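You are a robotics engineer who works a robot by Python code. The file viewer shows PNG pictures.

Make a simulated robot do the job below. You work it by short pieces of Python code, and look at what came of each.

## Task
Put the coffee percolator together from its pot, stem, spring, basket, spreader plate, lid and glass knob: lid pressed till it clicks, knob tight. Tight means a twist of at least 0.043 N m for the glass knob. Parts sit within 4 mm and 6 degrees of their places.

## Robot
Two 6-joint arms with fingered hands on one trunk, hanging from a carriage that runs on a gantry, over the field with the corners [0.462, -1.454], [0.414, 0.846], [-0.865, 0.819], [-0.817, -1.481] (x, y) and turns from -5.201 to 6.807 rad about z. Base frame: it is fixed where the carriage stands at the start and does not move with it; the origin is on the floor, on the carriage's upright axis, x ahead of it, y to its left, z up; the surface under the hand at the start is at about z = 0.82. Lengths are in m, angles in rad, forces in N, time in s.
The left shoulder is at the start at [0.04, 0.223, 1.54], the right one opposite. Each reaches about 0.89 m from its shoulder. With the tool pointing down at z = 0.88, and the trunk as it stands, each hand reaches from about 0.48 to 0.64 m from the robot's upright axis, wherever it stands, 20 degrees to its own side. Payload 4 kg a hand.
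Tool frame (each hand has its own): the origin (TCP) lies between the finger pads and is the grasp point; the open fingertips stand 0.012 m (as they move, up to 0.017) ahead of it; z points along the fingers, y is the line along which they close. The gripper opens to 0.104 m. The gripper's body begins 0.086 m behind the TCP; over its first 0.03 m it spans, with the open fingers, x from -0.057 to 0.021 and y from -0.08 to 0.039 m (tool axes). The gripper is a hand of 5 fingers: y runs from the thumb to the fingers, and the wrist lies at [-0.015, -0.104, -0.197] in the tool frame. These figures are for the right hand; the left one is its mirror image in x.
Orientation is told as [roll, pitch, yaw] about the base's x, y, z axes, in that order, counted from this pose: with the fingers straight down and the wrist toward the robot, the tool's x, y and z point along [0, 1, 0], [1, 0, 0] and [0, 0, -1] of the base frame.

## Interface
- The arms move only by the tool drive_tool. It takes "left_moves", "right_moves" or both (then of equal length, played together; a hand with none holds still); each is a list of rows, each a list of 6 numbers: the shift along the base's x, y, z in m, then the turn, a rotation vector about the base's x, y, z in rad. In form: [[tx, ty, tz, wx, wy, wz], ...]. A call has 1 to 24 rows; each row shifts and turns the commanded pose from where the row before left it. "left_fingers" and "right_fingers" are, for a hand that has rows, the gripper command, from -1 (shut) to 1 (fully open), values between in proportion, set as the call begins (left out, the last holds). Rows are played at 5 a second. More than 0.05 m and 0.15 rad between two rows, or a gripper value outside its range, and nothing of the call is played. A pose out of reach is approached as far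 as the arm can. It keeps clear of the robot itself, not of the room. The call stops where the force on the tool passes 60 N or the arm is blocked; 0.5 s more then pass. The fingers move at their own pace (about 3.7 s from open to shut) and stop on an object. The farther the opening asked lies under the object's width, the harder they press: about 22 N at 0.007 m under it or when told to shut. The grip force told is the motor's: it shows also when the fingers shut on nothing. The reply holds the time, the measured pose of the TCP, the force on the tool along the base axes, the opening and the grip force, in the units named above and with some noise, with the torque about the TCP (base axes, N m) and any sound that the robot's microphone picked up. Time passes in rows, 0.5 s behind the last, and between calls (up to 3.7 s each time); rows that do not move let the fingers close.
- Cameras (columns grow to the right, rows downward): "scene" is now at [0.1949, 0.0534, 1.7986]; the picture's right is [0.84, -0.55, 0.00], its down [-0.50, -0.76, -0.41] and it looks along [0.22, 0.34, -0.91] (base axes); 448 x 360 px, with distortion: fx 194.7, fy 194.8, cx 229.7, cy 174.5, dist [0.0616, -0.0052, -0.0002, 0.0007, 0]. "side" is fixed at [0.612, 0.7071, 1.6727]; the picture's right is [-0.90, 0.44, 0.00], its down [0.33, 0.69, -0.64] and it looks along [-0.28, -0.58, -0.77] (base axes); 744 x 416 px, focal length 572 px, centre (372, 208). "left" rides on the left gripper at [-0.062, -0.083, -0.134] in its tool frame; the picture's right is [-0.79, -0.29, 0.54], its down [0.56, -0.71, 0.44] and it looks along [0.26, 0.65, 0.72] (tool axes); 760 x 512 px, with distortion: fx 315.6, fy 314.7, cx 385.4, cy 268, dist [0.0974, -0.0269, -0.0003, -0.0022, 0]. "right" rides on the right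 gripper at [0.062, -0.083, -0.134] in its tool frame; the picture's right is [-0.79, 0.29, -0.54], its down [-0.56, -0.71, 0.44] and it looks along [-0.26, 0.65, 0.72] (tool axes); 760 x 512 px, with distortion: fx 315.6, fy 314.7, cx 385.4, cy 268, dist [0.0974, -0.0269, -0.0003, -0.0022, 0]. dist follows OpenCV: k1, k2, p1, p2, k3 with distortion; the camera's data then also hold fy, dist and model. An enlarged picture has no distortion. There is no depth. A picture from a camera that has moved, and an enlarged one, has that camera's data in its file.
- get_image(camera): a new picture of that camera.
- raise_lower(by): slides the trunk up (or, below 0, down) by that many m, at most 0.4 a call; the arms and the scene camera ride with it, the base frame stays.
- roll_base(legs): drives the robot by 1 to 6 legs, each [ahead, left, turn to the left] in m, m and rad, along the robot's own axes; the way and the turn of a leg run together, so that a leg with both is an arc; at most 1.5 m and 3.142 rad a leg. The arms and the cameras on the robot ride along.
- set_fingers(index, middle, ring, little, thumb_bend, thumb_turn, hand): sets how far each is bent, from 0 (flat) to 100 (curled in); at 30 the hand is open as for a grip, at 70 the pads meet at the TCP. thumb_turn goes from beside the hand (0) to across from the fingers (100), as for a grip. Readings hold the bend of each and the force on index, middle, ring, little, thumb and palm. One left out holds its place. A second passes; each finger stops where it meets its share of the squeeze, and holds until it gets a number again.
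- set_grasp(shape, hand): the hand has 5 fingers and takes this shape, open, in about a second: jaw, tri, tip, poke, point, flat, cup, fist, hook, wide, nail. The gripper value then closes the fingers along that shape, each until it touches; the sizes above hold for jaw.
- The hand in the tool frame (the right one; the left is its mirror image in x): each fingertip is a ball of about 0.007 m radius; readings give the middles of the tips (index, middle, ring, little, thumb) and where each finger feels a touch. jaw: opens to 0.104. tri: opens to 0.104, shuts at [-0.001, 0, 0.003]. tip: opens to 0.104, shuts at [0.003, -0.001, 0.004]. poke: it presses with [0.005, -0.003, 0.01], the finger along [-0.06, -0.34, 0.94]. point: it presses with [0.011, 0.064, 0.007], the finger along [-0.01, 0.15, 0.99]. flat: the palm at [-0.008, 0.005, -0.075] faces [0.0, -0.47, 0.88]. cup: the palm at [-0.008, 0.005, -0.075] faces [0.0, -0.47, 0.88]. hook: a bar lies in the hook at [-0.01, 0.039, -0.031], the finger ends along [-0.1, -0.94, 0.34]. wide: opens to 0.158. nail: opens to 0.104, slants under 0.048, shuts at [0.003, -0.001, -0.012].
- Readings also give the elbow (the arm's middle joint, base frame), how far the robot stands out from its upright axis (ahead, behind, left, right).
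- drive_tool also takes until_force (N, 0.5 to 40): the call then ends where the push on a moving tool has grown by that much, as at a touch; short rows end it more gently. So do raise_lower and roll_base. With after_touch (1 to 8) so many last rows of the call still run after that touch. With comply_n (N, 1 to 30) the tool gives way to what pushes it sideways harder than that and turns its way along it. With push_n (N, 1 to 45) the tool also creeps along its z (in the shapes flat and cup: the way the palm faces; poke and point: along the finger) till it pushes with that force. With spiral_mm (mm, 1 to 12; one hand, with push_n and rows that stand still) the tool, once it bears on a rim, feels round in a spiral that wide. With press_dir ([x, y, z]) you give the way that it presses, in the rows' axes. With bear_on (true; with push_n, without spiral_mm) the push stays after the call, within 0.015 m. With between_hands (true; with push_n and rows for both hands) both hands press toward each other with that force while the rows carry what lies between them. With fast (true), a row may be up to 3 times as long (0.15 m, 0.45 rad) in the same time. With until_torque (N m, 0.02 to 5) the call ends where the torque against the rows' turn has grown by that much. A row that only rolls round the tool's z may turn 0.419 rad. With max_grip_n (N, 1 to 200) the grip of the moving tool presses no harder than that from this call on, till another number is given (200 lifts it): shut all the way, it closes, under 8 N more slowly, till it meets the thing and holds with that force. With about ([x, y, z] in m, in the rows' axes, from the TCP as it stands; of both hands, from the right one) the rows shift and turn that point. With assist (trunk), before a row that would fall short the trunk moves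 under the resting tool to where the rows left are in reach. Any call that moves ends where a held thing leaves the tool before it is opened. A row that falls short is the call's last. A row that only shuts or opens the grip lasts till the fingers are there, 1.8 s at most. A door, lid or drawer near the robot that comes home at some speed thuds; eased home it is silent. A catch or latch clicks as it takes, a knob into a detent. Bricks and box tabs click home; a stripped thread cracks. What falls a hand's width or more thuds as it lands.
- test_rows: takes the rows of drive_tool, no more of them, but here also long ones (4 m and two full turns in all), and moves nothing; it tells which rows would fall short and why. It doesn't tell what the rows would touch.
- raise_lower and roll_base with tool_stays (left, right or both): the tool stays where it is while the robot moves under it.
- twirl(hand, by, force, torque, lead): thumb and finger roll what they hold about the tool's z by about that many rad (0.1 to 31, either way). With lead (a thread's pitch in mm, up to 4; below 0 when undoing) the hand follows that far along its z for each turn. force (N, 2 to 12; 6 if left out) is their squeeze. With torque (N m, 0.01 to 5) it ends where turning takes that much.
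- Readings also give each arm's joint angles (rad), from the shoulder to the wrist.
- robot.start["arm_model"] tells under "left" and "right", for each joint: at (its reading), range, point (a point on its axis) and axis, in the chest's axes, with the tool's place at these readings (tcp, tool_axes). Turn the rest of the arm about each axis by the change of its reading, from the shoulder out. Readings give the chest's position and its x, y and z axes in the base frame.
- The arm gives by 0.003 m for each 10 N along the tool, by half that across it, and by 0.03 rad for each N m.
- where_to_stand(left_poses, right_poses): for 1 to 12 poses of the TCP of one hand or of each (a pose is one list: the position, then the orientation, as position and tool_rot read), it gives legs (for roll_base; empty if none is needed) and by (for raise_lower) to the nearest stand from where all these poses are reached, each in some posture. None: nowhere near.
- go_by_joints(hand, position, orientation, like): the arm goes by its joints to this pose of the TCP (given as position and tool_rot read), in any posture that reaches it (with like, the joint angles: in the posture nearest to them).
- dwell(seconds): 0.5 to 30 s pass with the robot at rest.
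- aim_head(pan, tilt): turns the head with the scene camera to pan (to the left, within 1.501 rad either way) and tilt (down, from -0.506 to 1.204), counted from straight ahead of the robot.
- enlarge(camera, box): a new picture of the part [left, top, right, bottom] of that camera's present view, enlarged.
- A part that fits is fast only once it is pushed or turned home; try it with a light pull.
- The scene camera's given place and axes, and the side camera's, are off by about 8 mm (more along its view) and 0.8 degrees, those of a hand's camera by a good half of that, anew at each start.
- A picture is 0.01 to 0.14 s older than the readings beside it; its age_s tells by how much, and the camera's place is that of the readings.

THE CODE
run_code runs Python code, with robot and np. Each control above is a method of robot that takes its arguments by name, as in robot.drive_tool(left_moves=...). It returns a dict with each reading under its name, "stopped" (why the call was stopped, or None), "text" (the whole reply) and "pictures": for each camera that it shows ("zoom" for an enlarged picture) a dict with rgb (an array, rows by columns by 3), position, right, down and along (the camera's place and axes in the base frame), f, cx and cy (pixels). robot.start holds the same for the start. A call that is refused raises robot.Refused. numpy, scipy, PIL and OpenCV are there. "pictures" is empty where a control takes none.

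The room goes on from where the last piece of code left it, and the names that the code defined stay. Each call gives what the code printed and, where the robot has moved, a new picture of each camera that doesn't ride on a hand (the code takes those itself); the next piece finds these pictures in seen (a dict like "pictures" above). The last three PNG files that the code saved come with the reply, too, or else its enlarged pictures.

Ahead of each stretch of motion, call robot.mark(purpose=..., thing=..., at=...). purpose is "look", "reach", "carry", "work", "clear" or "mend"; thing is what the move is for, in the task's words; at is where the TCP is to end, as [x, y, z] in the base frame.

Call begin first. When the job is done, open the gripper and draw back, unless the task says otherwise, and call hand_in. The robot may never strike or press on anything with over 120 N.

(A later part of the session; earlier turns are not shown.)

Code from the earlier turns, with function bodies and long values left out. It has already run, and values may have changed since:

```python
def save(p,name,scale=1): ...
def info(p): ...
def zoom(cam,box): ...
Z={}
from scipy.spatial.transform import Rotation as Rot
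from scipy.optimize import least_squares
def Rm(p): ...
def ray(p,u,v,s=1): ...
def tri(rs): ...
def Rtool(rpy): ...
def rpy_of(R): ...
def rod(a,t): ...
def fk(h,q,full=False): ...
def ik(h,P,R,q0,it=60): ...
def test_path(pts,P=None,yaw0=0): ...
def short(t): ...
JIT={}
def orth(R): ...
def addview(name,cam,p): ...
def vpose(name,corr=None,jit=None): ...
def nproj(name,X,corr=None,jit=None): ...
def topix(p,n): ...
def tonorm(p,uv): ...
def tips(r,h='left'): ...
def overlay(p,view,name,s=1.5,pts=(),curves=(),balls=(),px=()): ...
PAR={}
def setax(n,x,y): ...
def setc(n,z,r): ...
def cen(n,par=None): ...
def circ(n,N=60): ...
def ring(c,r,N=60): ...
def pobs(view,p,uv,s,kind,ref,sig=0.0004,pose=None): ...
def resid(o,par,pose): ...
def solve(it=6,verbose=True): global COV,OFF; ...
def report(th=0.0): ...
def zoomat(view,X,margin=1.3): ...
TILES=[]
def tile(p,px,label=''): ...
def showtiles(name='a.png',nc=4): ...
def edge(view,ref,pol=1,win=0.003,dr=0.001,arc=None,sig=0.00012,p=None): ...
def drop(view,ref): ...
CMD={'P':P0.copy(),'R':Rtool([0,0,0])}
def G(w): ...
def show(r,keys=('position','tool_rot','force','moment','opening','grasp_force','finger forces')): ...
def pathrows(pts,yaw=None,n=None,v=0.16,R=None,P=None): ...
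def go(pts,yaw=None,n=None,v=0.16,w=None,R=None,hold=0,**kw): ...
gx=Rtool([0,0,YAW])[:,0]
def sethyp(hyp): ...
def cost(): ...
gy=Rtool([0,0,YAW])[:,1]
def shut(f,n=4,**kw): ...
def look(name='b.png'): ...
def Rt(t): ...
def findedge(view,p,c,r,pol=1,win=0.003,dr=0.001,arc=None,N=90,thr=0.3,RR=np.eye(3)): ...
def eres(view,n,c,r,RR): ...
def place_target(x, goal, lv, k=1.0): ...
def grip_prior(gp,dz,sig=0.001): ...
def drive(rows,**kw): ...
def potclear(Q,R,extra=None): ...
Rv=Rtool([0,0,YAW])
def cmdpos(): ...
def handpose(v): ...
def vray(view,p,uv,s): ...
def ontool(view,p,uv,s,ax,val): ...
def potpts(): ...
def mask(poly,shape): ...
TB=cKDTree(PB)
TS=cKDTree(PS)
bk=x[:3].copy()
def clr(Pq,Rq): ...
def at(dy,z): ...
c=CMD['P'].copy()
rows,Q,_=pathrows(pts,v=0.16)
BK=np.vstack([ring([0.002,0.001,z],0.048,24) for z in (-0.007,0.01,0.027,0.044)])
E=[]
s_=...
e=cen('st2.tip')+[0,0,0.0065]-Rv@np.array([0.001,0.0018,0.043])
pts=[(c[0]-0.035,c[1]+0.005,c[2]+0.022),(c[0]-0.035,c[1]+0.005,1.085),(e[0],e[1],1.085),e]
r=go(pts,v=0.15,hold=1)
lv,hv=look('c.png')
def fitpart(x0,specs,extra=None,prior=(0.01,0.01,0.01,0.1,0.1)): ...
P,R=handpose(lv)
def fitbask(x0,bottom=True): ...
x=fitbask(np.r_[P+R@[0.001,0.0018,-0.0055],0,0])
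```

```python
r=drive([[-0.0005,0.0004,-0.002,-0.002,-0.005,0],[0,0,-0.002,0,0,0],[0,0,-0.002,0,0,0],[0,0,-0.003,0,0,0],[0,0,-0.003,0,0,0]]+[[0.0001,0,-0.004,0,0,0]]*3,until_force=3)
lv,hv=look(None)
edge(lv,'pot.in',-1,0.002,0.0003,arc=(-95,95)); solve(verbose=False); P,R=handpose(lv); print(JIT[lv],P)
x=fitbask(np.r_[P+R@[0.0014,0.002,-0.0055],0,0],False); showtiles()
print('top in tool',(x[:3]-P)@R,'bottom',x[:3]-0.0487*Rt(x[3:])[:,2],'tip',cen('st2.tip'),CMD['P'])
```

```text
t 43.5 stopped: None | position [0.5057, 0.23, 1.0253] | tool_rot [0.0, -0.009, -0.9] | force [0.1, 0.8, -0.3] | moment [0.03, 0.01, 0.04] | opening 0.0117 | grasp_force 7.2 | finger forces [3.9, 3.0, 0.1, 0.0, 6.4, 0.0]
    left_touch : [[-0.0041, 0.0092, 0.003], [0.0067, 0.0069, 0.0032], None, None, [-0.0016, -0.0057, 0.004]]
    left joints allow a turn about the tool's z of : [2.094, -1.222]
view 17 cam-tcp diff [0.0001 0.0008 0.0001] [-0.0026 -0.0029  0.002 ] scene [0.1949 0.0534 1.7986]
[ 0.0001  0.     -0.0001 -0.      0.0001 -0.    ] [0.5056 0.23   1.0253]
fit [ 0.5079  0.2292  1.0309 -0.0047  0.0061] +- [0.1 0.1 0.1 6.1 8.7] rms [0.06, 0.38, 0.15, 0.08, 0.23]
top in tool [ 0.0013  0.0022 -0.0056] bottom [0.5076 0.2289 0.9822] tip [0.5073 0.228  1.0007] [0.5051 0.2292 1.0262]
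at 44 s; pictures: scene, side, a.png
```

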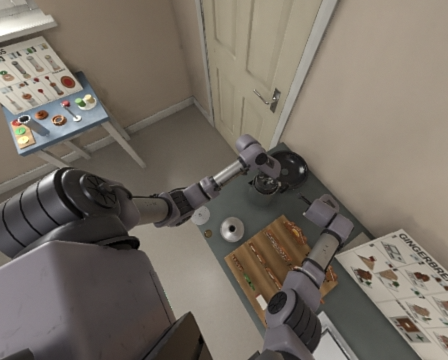

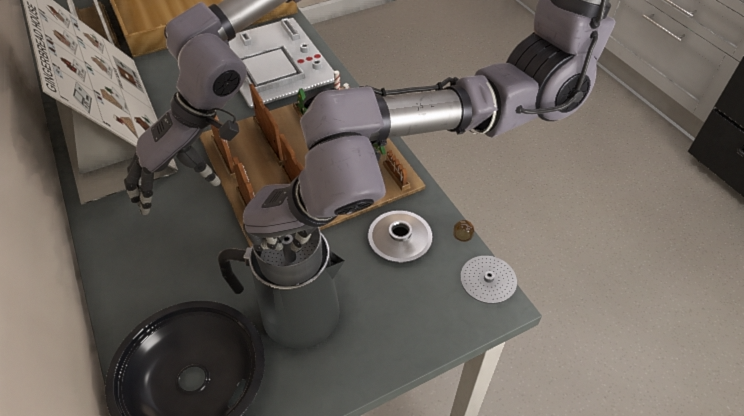

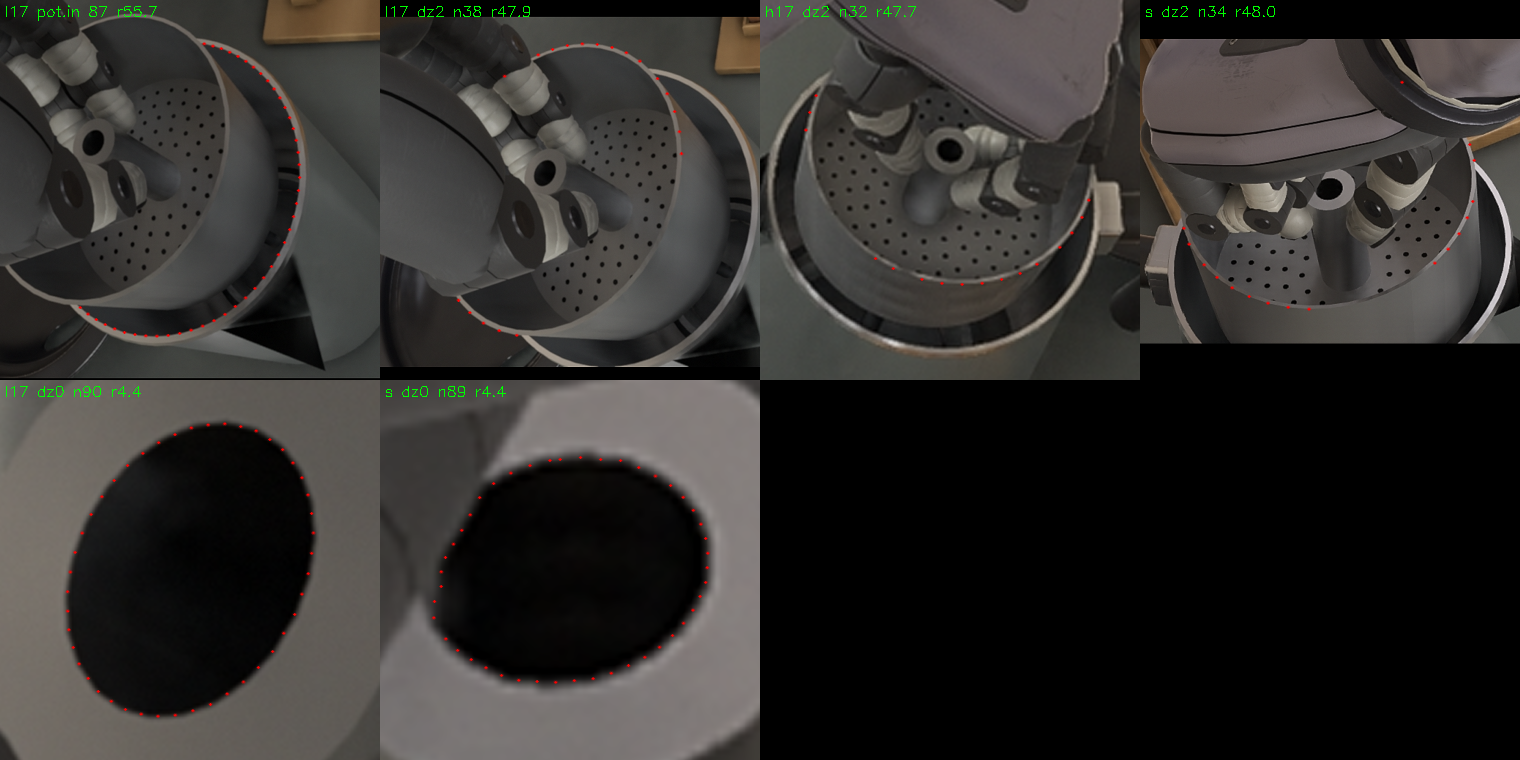

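```python
r=drive([[0,-0.0002,-0.0048]]*2+[[0,0,-0.0048]]*10+[[0,0,-0.003]]+[[0,0,-0.0015]]*8,until_force=3.5)
lv,hv=look(None)
edge(lv,'pot.in',-1,0.002,0.0003,arc=(-95,95)); solve(verbose=False); P,R=handpose(lv); print(JIT[lv],P); TILES.clear()
tp=P+R@[0.0013,0.0022,-0.0056]; print('tube top',tp)
cs=[circ('st2.tip',12),ring(tp,0.0085,24),ring(tp+[0,0,0.002],0.0479)]
overlay(zoomat(lv,circ('pot.in'),1.1),lv,'a.png',curves=cs)
overlay(zoomat(hv,np.vstack(cs)),hv,'b.png',2,curves=cs)
```

```text
t 47.4 stopped: stopped in row 17 (left hand): the force on the tool changed by as much as was asked; the commanded pose now lies on the row's line, as far along as the tool got | position [0.5071, 0.2298, 0.963] | tool_rot [0.001, -0.009, -0.9] | force [-0.4, 0.6, 1.3] | moment [0.0, -0.02, 0.03] | opening 0.0118 | grasp_force 7.5 | finger forces [4.1, 3.2, 0.0, 0.0, 6.8, 0.0]
    left_touch : [[-0.0042, 0.0097, 0.0032], [0.0069, 0.0071, 0.0035], None, None, [-0.0013, -0.0072, 0.0022]]
    left joints allow a turn about the tool's z of : [1.222, -1.396]
    stopped in row 17 (left hand) : the force on the tool changed by as much as was asked; the commanded pose now lies on the row's line, as far along as the tool got
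view 18 cam-tcp diff [ 0.002   0.0008 -0.0006] [-0.0023 -0.0017  0.0018] scene [0.1949 0.0534 1.7986]
[ 0.0006 -0.0002  0.0001  0.0002  0.0003 -0.    ] [0.5066 0.2294 0.9626]
tube top [0.509  0.2285 0.9683]
at 47 s; pictures: scene, side, a.png, b.png
```

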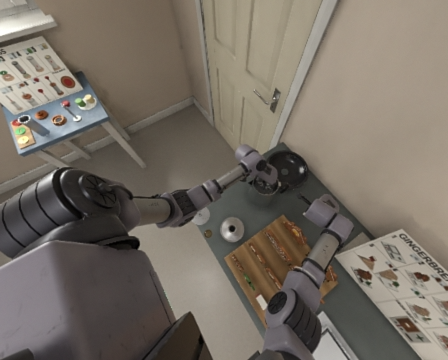

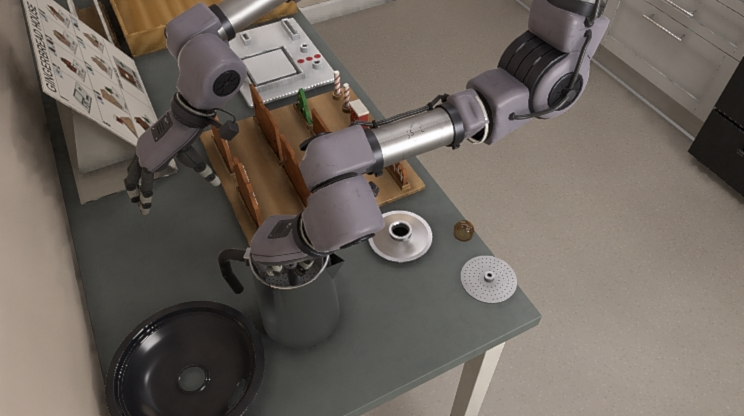

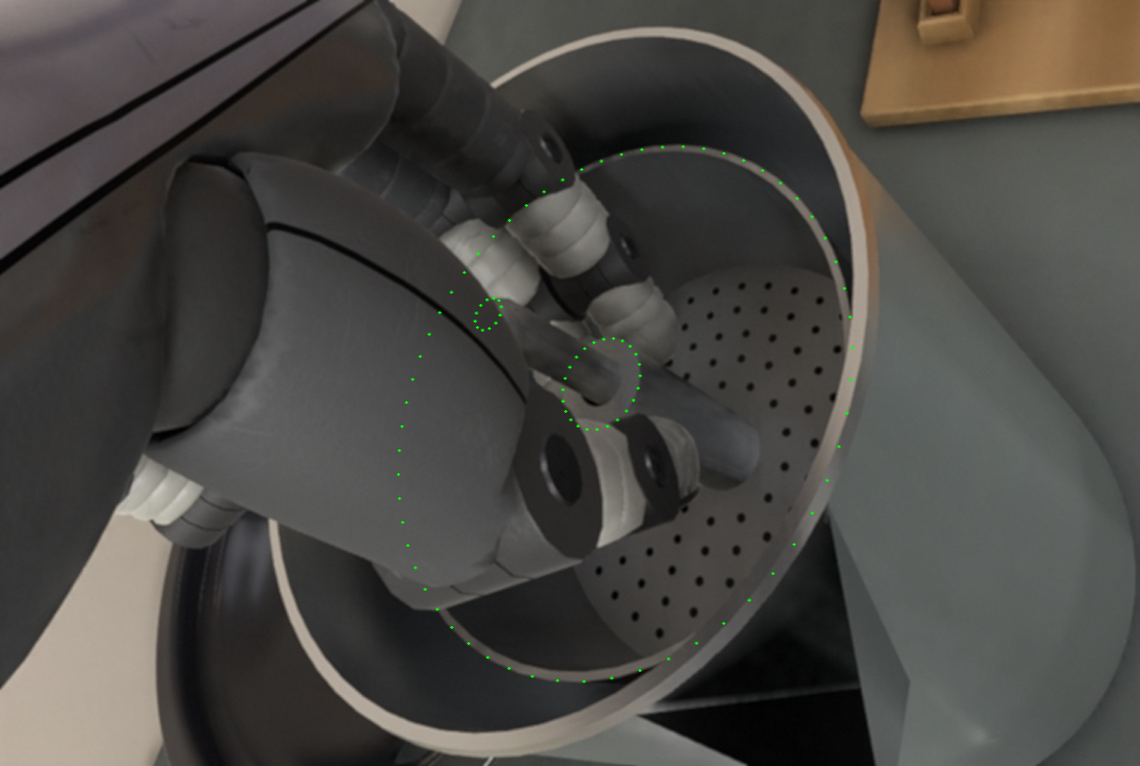

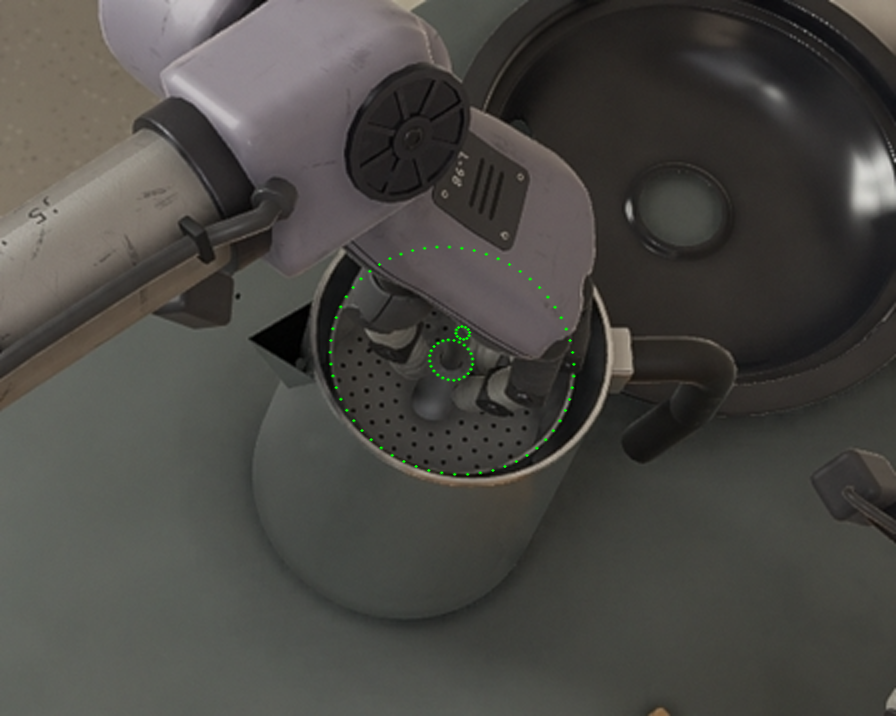

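```python
print(cen('spread.hole'),PAR['spread.rim'])
bp=np.r_[PAR['spread'],0.858]-0.0012*gx-0.0014*gy
c=CMD['P'].copy(); pts=[(c[0]-0.001,c[1],0.99),(c[0]-0.001,c[1],1.05),(0.37,0.265,1.05),(bp[0],bp[1],0.93),bp]
rows,Q,_=pathrows(pts,v=0.19); print(np.c_[Q,potclear(Q,Rv)])
t=robot.test_rows(left_moves=rows.tolist())['text']; print(short(t)); assert t.startswith('every')
robot.mark(purpose='clear',thing='basket',at=[float(c[0]),float(c[1]),1.03])
r=drive([[0,0,0]],left_fingers=G(0.024))
robot.mark(purpose='reach',thing='spreader plate',at=[float(bp[0]),float(bp[1]),0.833])
r=go(pts,v=0.19,w=0.029)
lv,hv=look()
edge(lv,'spread.rim',1,0.003,0.001); edge(lv,'spread.hole',-1,0.003,0.0003); edge(lv,'lid.rim',1,0.003,0.001); edge(lv,'lid.col',1,0.003,0.001); edge(hv,'pot.in',-1,0.002,0.001)
showtiles(); solve(verbose=False); print(JIT[lv],cost())
P,R=handpose(lv); print('hub in tool',(cen('spread.hole')-P)@R,'plate',(cen('spread.rim')-P)@R,bp)
xb=fitpart(np.r_[PAR['pot'],0.968,0,0],[(v,0.002,0.0479,1,0.003,(70,290)) for v in (hv,'s')]+[(v,0,0.0085,1,0.003,None) for v in (hv,'s')])
xt=fitpart(np.r_[cen('st2.tip'),0,0],[(v,0,0.0026,1,0.003,None) for v in (hv,'s')],prior=(.01,.01,.0005,.001,.001)); showtiles('c.png')
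```

```text
[0.1865 0.3087 0.8323] [0.8212 0.049 ]
[[  0.5071   0.2298   0.963    0.    ]
 [  0.5067   0.2298   0.9754   0.    ]
 [  0.5062   0.2298   1.0033   0.    ]
 [  0.4975   0.232    1.0375  30.    ]
 [  0.4636   0.2408   1.0487  41.    ]
 [  0.4277   0.2501   1.0497  42.    ]
 [  0.3921   0.2591   1.0439  42.    ]
 [  0.3578   0.2676   1.0327  53.    ]
 [  0.3247   0.2757   1.0176  59.    ]
 [  0.293    0.2833   0.9998  80.    ]
 [  0.2625   0.2905   0.9799 108.    ]
 [  0.2342   0.2973   0.9568 139.    ]
 [  0.2097   0.3031   0.9296 160.    ]
 [  0.1919   0.3073   0.8973 178.    ]
 [  0.1854   0.3089   0.8704 188.    ]
 [  0.1847   0.3091   0.858  192.    ]]
every row is in reach

t 48.9 stopped: None | position [0.5071, 0.2298, 0.9626] | tool_rot [0.001, -0.009, -0.9] | force [-0.2, 0.2, 0.8] | moment [0.03, 0.0, 0.0] | opening 0.025 | grasp_force 0.1 | finger forces [0.0, 0.0, 0.0, 0.1, 0.0, 0.0]
    left_mean force : [-0.14, -0.11, 0.34]
    right_mean force : [-0.1, -0.01, 0.1]
    left joints allow a turn about the tool's z of : [1.222, -1.396]
t 52.4 stopped: None | position [0.1857, 0.3086, 0.8592] | tool_rot [0.001, -0.011, -0.9] | force [-0.2, 0.2, 0.0] | moment [0.01, 0.03, 0.01] | opening 0.03 | grasp_force 0.1 | finger forces [0.0, 0.1, 0.1, 0.0, 0.0, 0.0]
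    left joints allow a turn about the tool's z of : [2.094, -0.873]
view 19 cam-tcp diff [ 0.0001 -0.0004  0.0006] [-0.002  -0.0018  0.0018] scene [0.1949 0.0534 1.7986]
[ 0.0005 -0.0002 -0.0002  0.0006  0.0004  0.0001] (np.float64(126.70627556730723), np.float64(41.644452434076925))
hub in tool [0.0014 0.0001 0.0264] plate [0.0014 0.     0.0375] [0.1847 0.3091 0.858 ]
fit [ 0.5085  0.2287  0.9692 -0.0046 -0.006 ] +- [0.1 0.1 0.2 6.6 7.7] rms [0.32, 0.1, 0.24, 0.09]
fit [ 0.5079  0.2282  1.0007 -0.      0.    ] +- [0.1 0.1 0.2 1.  1. ] rms [0.22, 0.03]
at 52 s; pictures: scene, side, b.png, a.png, c.png
```

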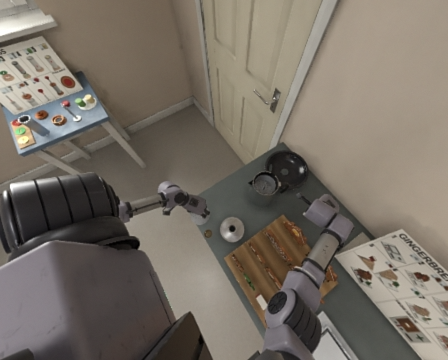

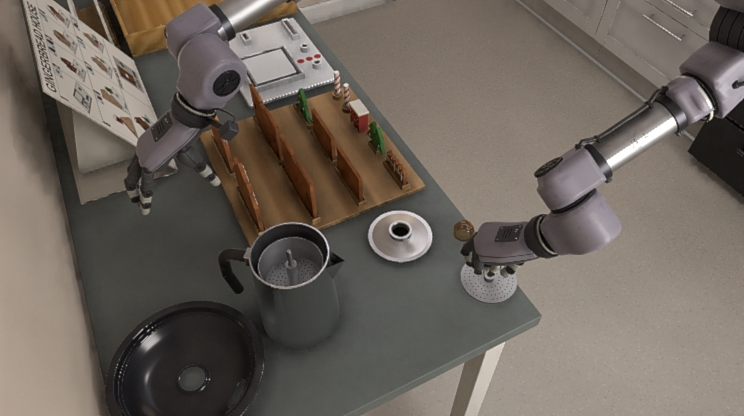

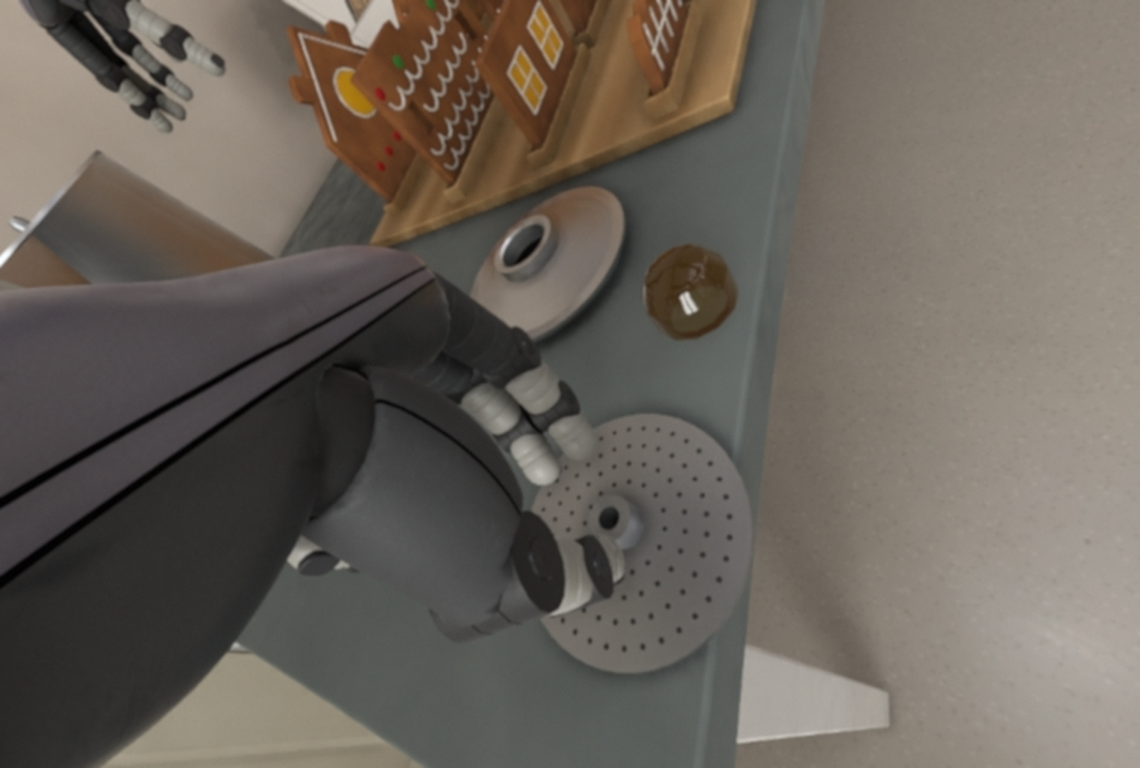

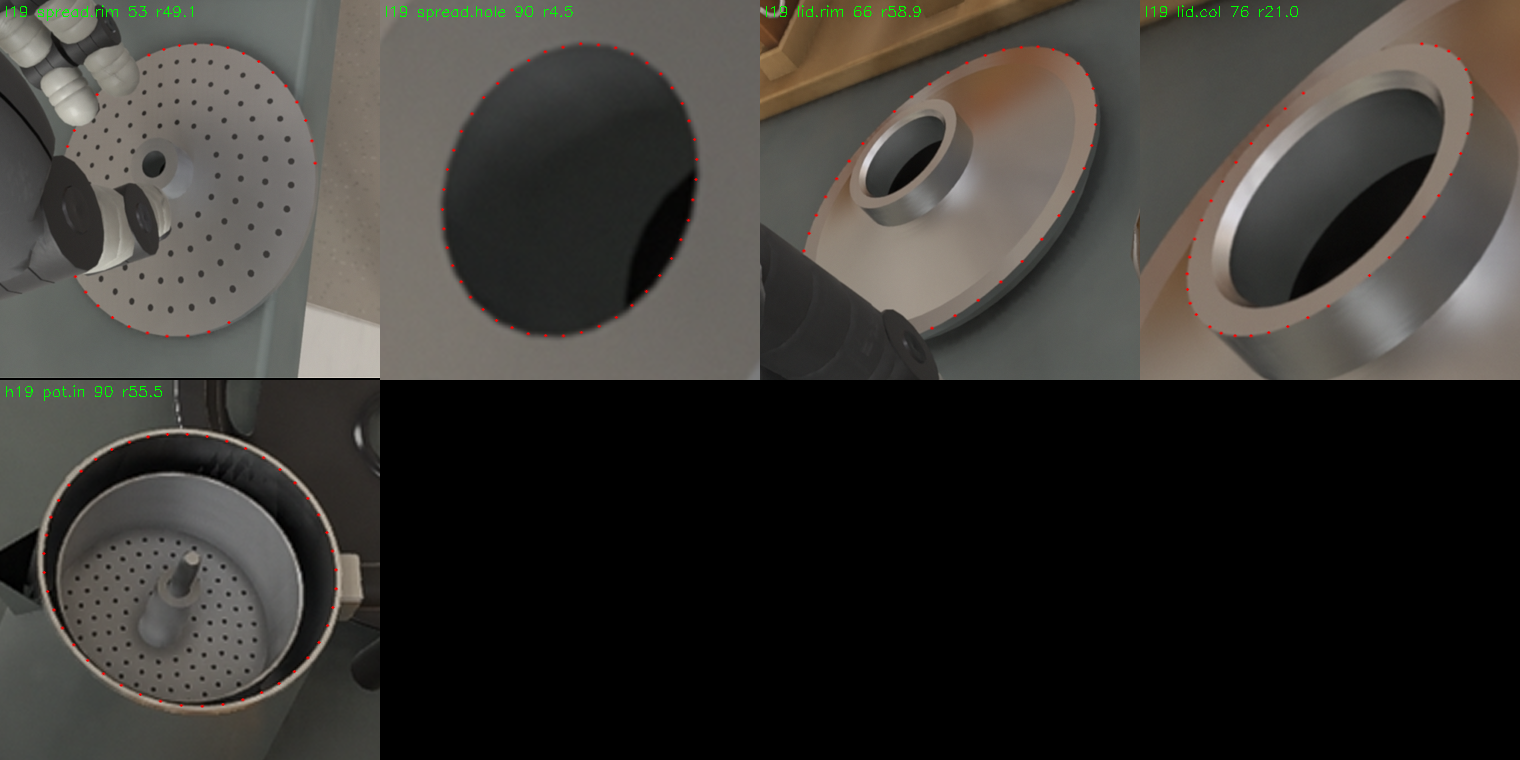

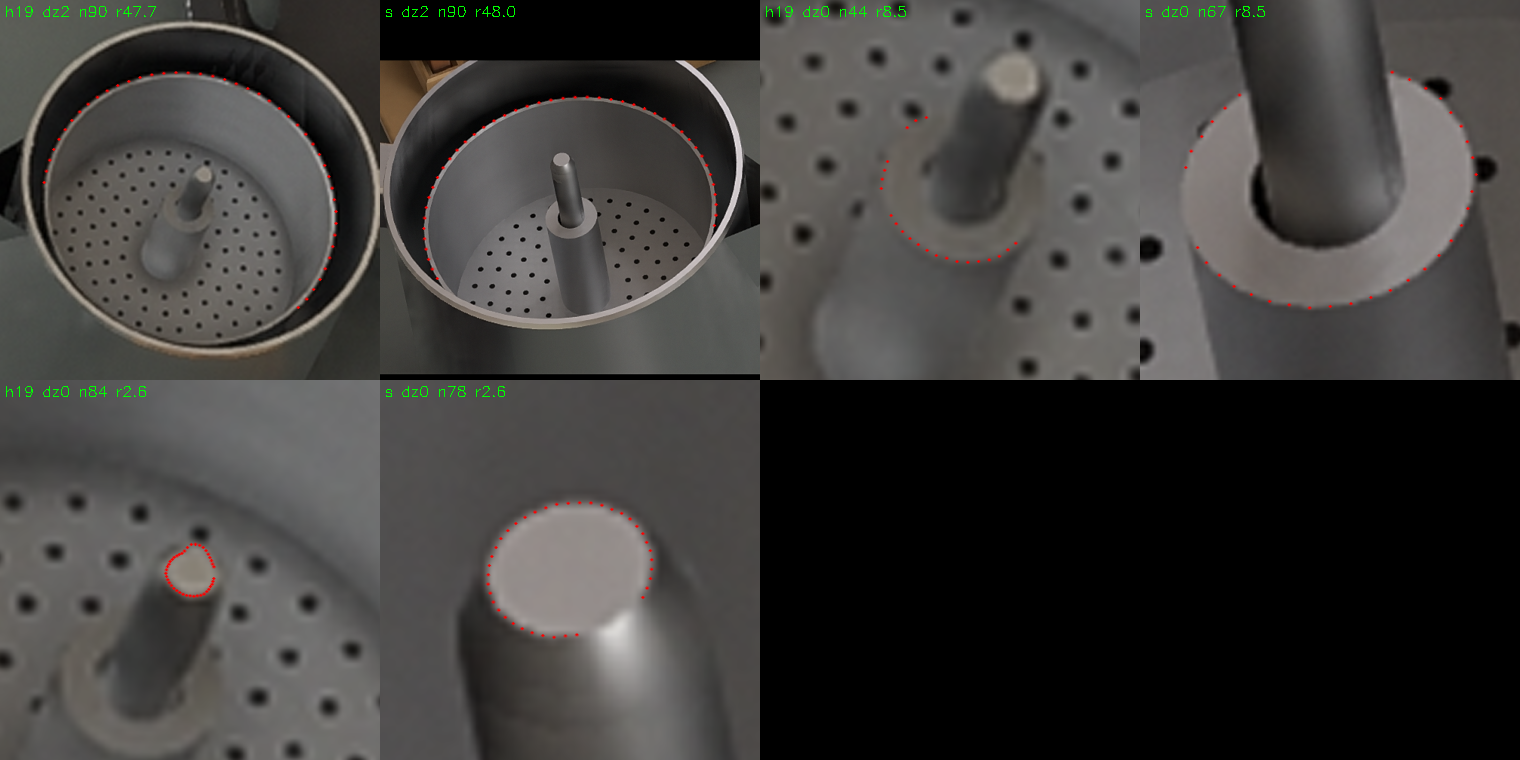

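```python
TIP=xt[:3].copy()
Z['l_knob']=zoomat(lv,ring(cen('knob.c'),0.026)); Z['l_knob_v']=lv; save(Z['l_knob'],'b.png',1.5)
Z['l_lid']=zoomat(lv,circ('lid.rim'))
dw=Rot.from_matrix(Rv@CMD['R'].T).as_rotvec()/4
r=drive([np.r_[-0.0001*gy+[0,0,-0.0048],dw]]*4+[[0,0,-0.003,0,0,0]]+[[0,0,-0.001,0,0,0]]*6,until_force=2.2)
```

```text
t 54.4 stopped: stopped in row 8 (left hand): the force on the tool changed by as much as was asked; the commanded pose now lies on the row's line, as far along as the tool got | position [0.1828, 0.3093, 0.8352] | tool_rot [-0.003, -0.001, -0.901] | force [-1.0, -0.7, 0.9] | moment [0.0, 0.01, -0.02] | opening 0.0302 | grasp_force 0.0 | finger forces [0.0, 0.1, 0.0, 0.1, 0.7, 0.1]
    left_touch : [None, None, None, None, [-0.0039, -0.0264, 0.0124]]
    left joints allow a turn about the tool's z of : [1.92, -0.873]
    stopped in row 8 (left hand) : the force on the tool changed by as much as was asked; the commanded pose now lies on the row's line, as far along as the tool got
at 54 s; pictures: scene, side, b.png
```

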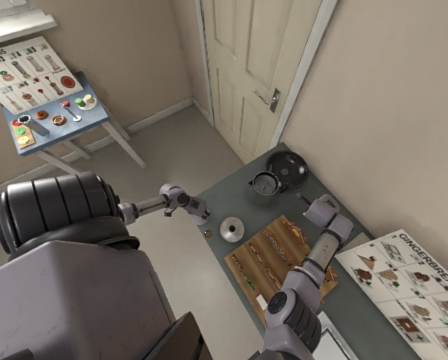

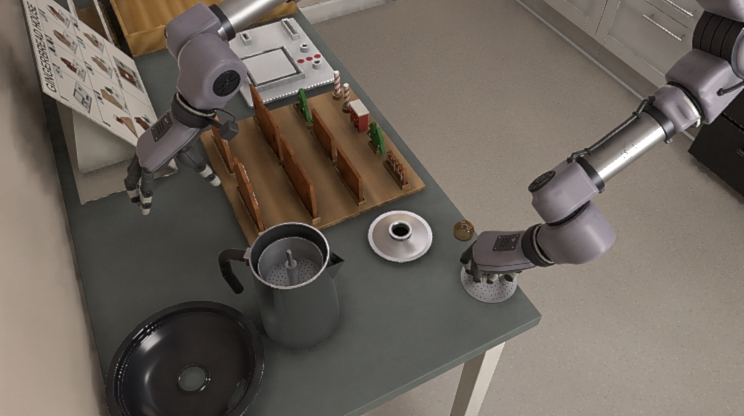

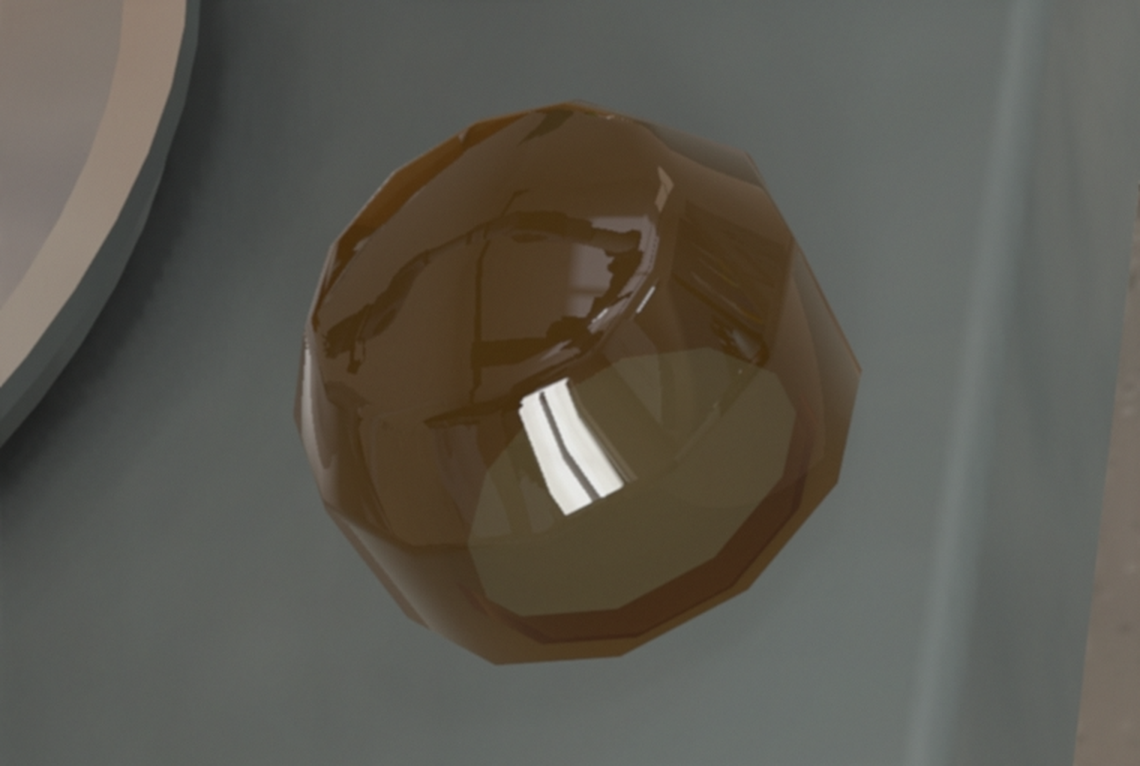

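```python
lv,hv=look(None)
edge(lv,'lid.rim',1,0.003,0.001); edge(lv,'lid.col',1,0.003,0.001); solve(verbose=False); P,R=handpose(lv); TILES.clear()
def fitspread(x0,vs=None,hs=None):
    return fitpart(x0,[(v,0,0.049,1,0.003,None) for v in (vs or (lv,hv,'s'))]+[(v,0.0111,0.0044,-1,0.003,None) for v in (hs or (lv,))])
x=fitspread(np.r_[cen('spread.rim'),0,0]); o=(x[:3]-P)@R; print(o); TILES.clear()
assert np.abs(o[:2]).max()<0.005
d=(o[0]-0.0013)*gx+(o[1]-0.0015)*gy
r=drive([d+[0,0,0.0002]]+[[0,0,0]]*5,left_fingers=-1,max_grip_n=7); print(r['left_fingertips'])
lv,hv=look(None)
edge(lv,'lid.rim',1,0.003,0.001); edge(lv,'lid.col',1,0.003,0.001); solve(verbose=False); P,R=handpose(lv); TILES.clear()
x=fitspread(np.r_[cen('spread.rim'),0,0]); o=(x[:3]-P)@R; print(o); showtiles()
save(zoomat(lv,ring(P,0.025)),'b.png',1.3)
```

```text
view 20 cam-tcp diff [ 0.002   0.0006 -0.0006] [-0.0009 -0.0012  0.0024] scene [0.1949 0.0534 1.7986]
fit [ 0.1866  0.3091  0.8216  0.0018 -0.0061] +- [0.1 0.1 0.2 6.4 9. ] rms [0.13, 0.32, 0.12, 0.12]
[0.003  0.0024 0.0135]
t 56.1 stopped: None | position [0.1843, 0.3096, 0.8362] | tool_rot [-0.003, -0.003, -0.901] | force [1.0, -0.5, 0.6] | moment [-0.02, 0.0, -0.03] | opening 0.0093 | grasp_force 5.4 | finger forces [2.7, 2.9, 0.1, 0.1, 4.8, 0.0]
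    left_mean force : [0.01, -0.1, 0.59]
    left_touch : [[-0.0039, 0.0092, 0.0044], [0.0057, 0.009, 0.004], None, None, [0.0011, -0.0068, 0.0036]]
    right_mean force : [0.24, 0.02, 0.29]
    left joints allow a turn about the tool's z of : [1.92, -0.873]
[[-0.0068, 0.0147, 0.004], [0.0102, 0.0123, 0.0041], [0.0255, -0.0069, -0.0594], [0.041, -0.0099, -0.0657], [0.0001, -0.0118, 0.0026]]
view 21 cam-tcp diff [ 0.001   0.0004 -0.0005] [-0.0012 -0.001   0.0021] scene [0.1949 0.0534 1.7986]
fit [ 0.1867  0.3083  0.8215  0.0025 -0.0057] +- [ 0.1  0.1  0.2  6.4 10.2] rms [0.24, 0.08, 0.13, 0.11]
[0.0009 0.0026 0.0142]
at 56 s; pictures: scene, side, a.png, b.png
```

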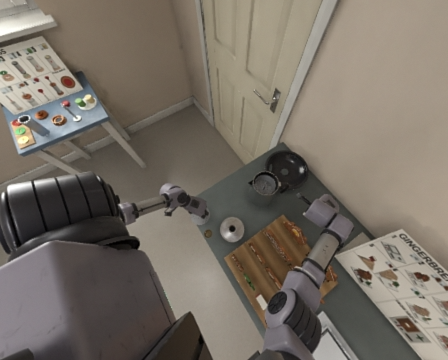

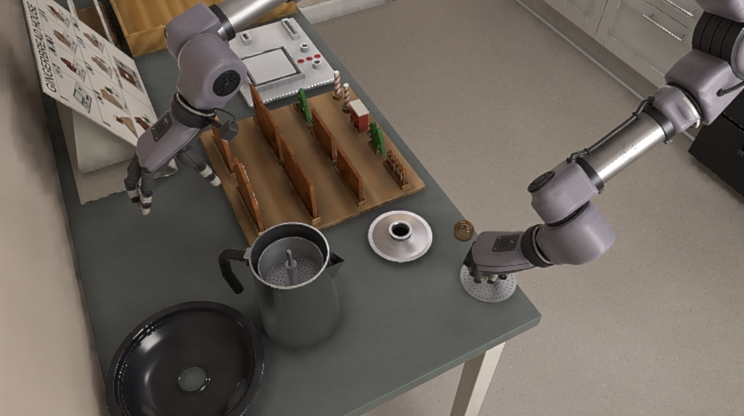

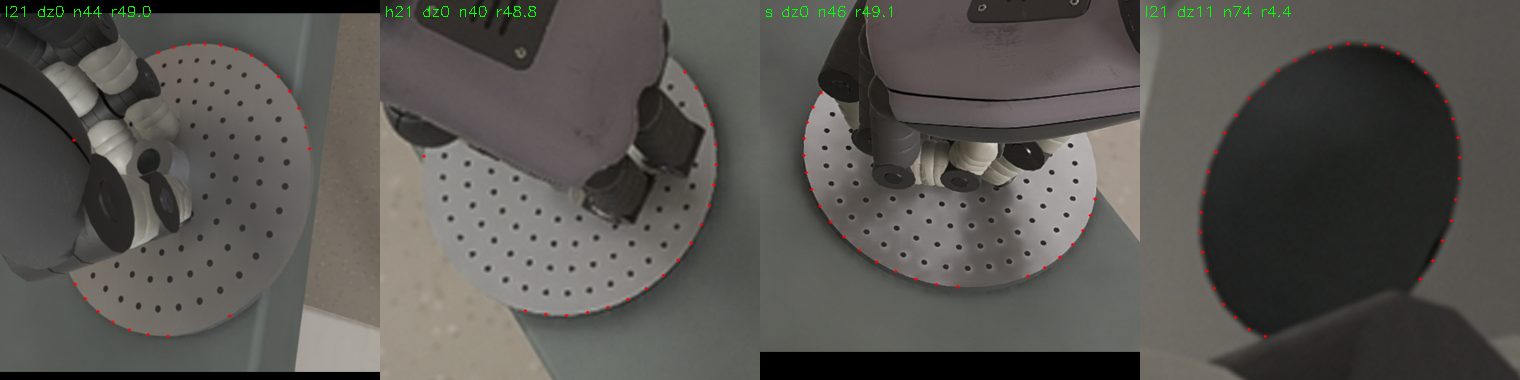

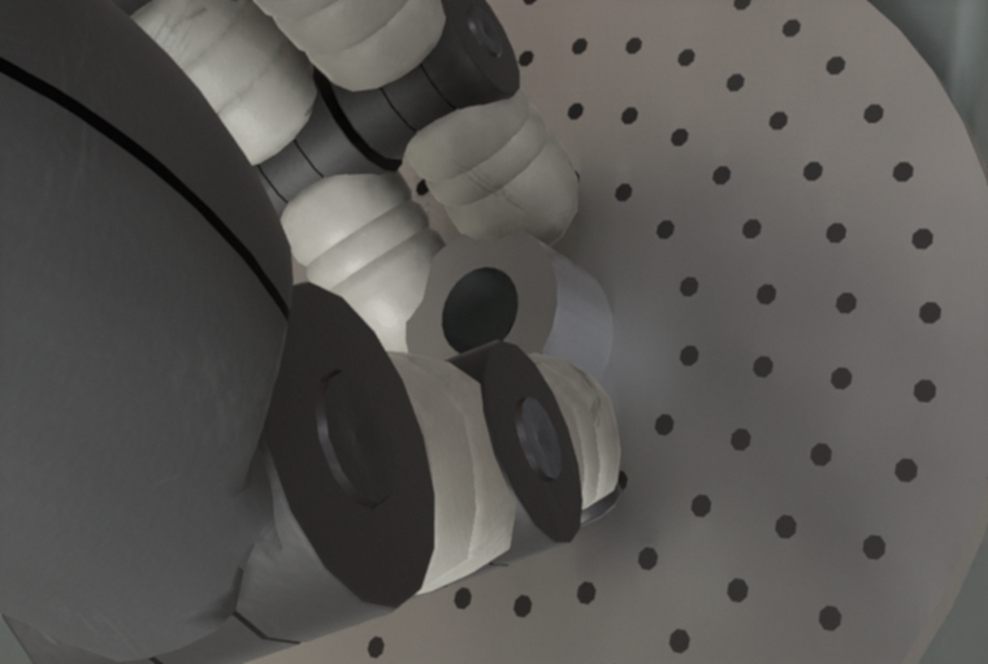

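```python
e=TIP+[0,0,0.006]-Rv@np.array([0.001,0.0024,0.0162]); c=CMD['P'].copy()
robot.mark(purpose='carry',thing='spreader plate',at=[float(e[0]),float(e[1]),0.988])
r=go([c+[0,0,0.012],c+[0.018,-0.004,0.028]],n=5); print(r['left_fingertips'])
lv,hv=look(None)
edge(lv,'lid.rim',1,0.003,0.001); edge(lv,'lid.col',1,0.003,0.001); solve(verbose=False); P,R=handpose(lv); TILES.clear()
x=fitspread(np.r_[P+R@o,0,0]); o=(x[:3]-P)@R; print(o); showtiles()
```

```text
t 57.6 stopped: None | position [0.2026, 0.3051, 0.8625] | tool_rot [-0.003, -0.001, -0.901] | force [0.0, -0.2, -0.7] | moment [0.0, 0.02, 0.02] | opening 0.0081 | grasp_force 5.4 | finger forces [2.9, 3.2, 0.0, 0.0, 5.5, 0.0]
    left_touch : [[-0.0042, 0.0082, 0.0043], [0.0055, 0.0076, 0.0043], None, None, [0.001, -0.007, 0.0038]]
    left joints allow a turn about the tool's z of : [2.094, -0.873]
[[-0.0062, 0.0135, 0.0029], [0.0103, 0.011, 0.0042], [0.0267, -0.0054, -0.064], [0.0434, -0.0075, -0.0689], [-0.0006, -0.0133, 0.0033]]
view 22 cam-tcp diff [ 0.0025 -0.0003  0.0005] [-0.0003 -0.001   0.0022] scene [0.1949 0.0534 1.7986]
fit [0.2049 0.3038 0.8487 0.0048 0.0011] +- [0.1 0.1 0.2 6.1 8.3] rms [0.12, 0.19, 0.1, 0.11]
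[0.0008 0.0021 0.0142]
at 58 s; pictures: scene, side, a.png
```

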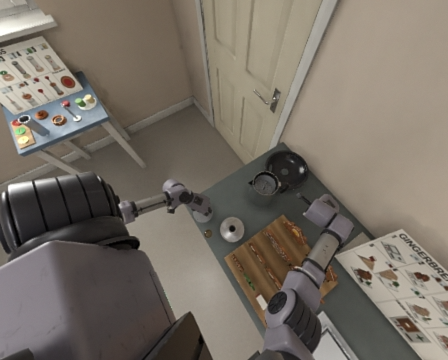

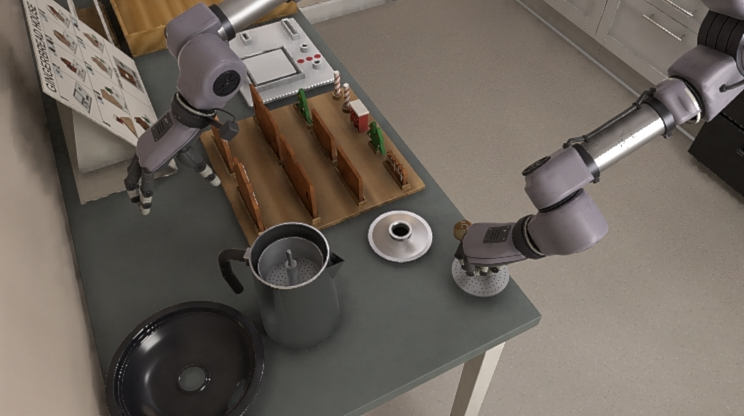

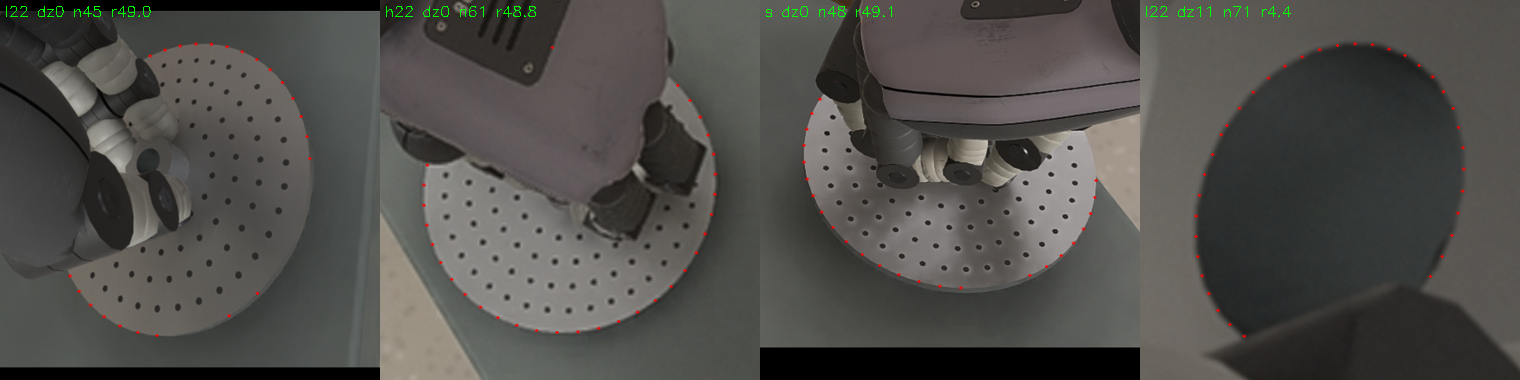

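```python
e=TIP+[0,0,0.006]-Rv@np.array([0.0008,0.0021,0.0165])+[-0.0005,0,0]
pts=[(0.35,0.27,1.052),(e[0],e[1],1.052),e]
rows,Q,_=pathrows(pts,v=0.15)
PL=ring([0.001,0.002,0.0165],0.049,24)
print([round(1000*min(TB.query(q+PL@Rv.T)[0].min(),TS.query(q+PL@Rv.T)[0].min())) for q in Q])
t=robot.test_rows(left_moves=rows.tolist())['text']; assert t.startswith('every'),t
r=go(pts,v=0.15,hold=1); print(e)
lv,hv=look(None)
edge(lv,'pot.in',-1,0.002,0.0003,arc=(-95,95)); solve(verbose=False); P,R=handpose(lv); print(JIT[lv],P)
x=fitspread(np.r_[P+R@o,0,0],hs=(lv,'s')); o=(x[:3]-P)@R; print(o,TIP); showtiles()
```

```text
[200, 194, 182, 165, 147, 127, 102, 77, 54, 36, 32, 38, 41, 40, 34, 23, 15]
t 61.3 stopped: None | position [0.5035, 0.2274, 1.023] | tool_rot [-0.003, -0.003, -0.901] | force [-0.1, -0.2, -0.1] | moment [-0.03, -0.02, -0.01] | opening 0.0068 | grasp_force 5.2 | finger forces [3.3, 3.0, 0.0, 0.0, 5.5, 0.0]
    left_touch : [[-0.0043, 0.009, 0.0036], [0.0056, 0.0075, 0.0048], None, None, [0.0008, -0.0073, 0.0034]]
    left joints allow a turn about the tool's z of : [2.094, -1.047]
[0.5054 0.2293 1.0232]
view 23 cam-tcp diff [ 0.0019 -0.0003  0.0007] [-0.001  -0.0001  0.0013] scene [0.1949 0.0534 1.7986]
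[-0.0008  0.0005  0.0003 -0.0004 -0.0006  0.0002] [0.5044 0.2281 1.023 ]
fit [ 0.506   0.2271  1.0087 -0.0144  0.0082] +- [ 0.1  0.1  0.2  6.8 11.7] rms [0.4, 0.49, 0.61, 0.17, 0.08]
[0.0007 0.0017 0.0144] [0.5079 0.2282 1.0007]
at 61 s; pictures: scene, side, a.png
```

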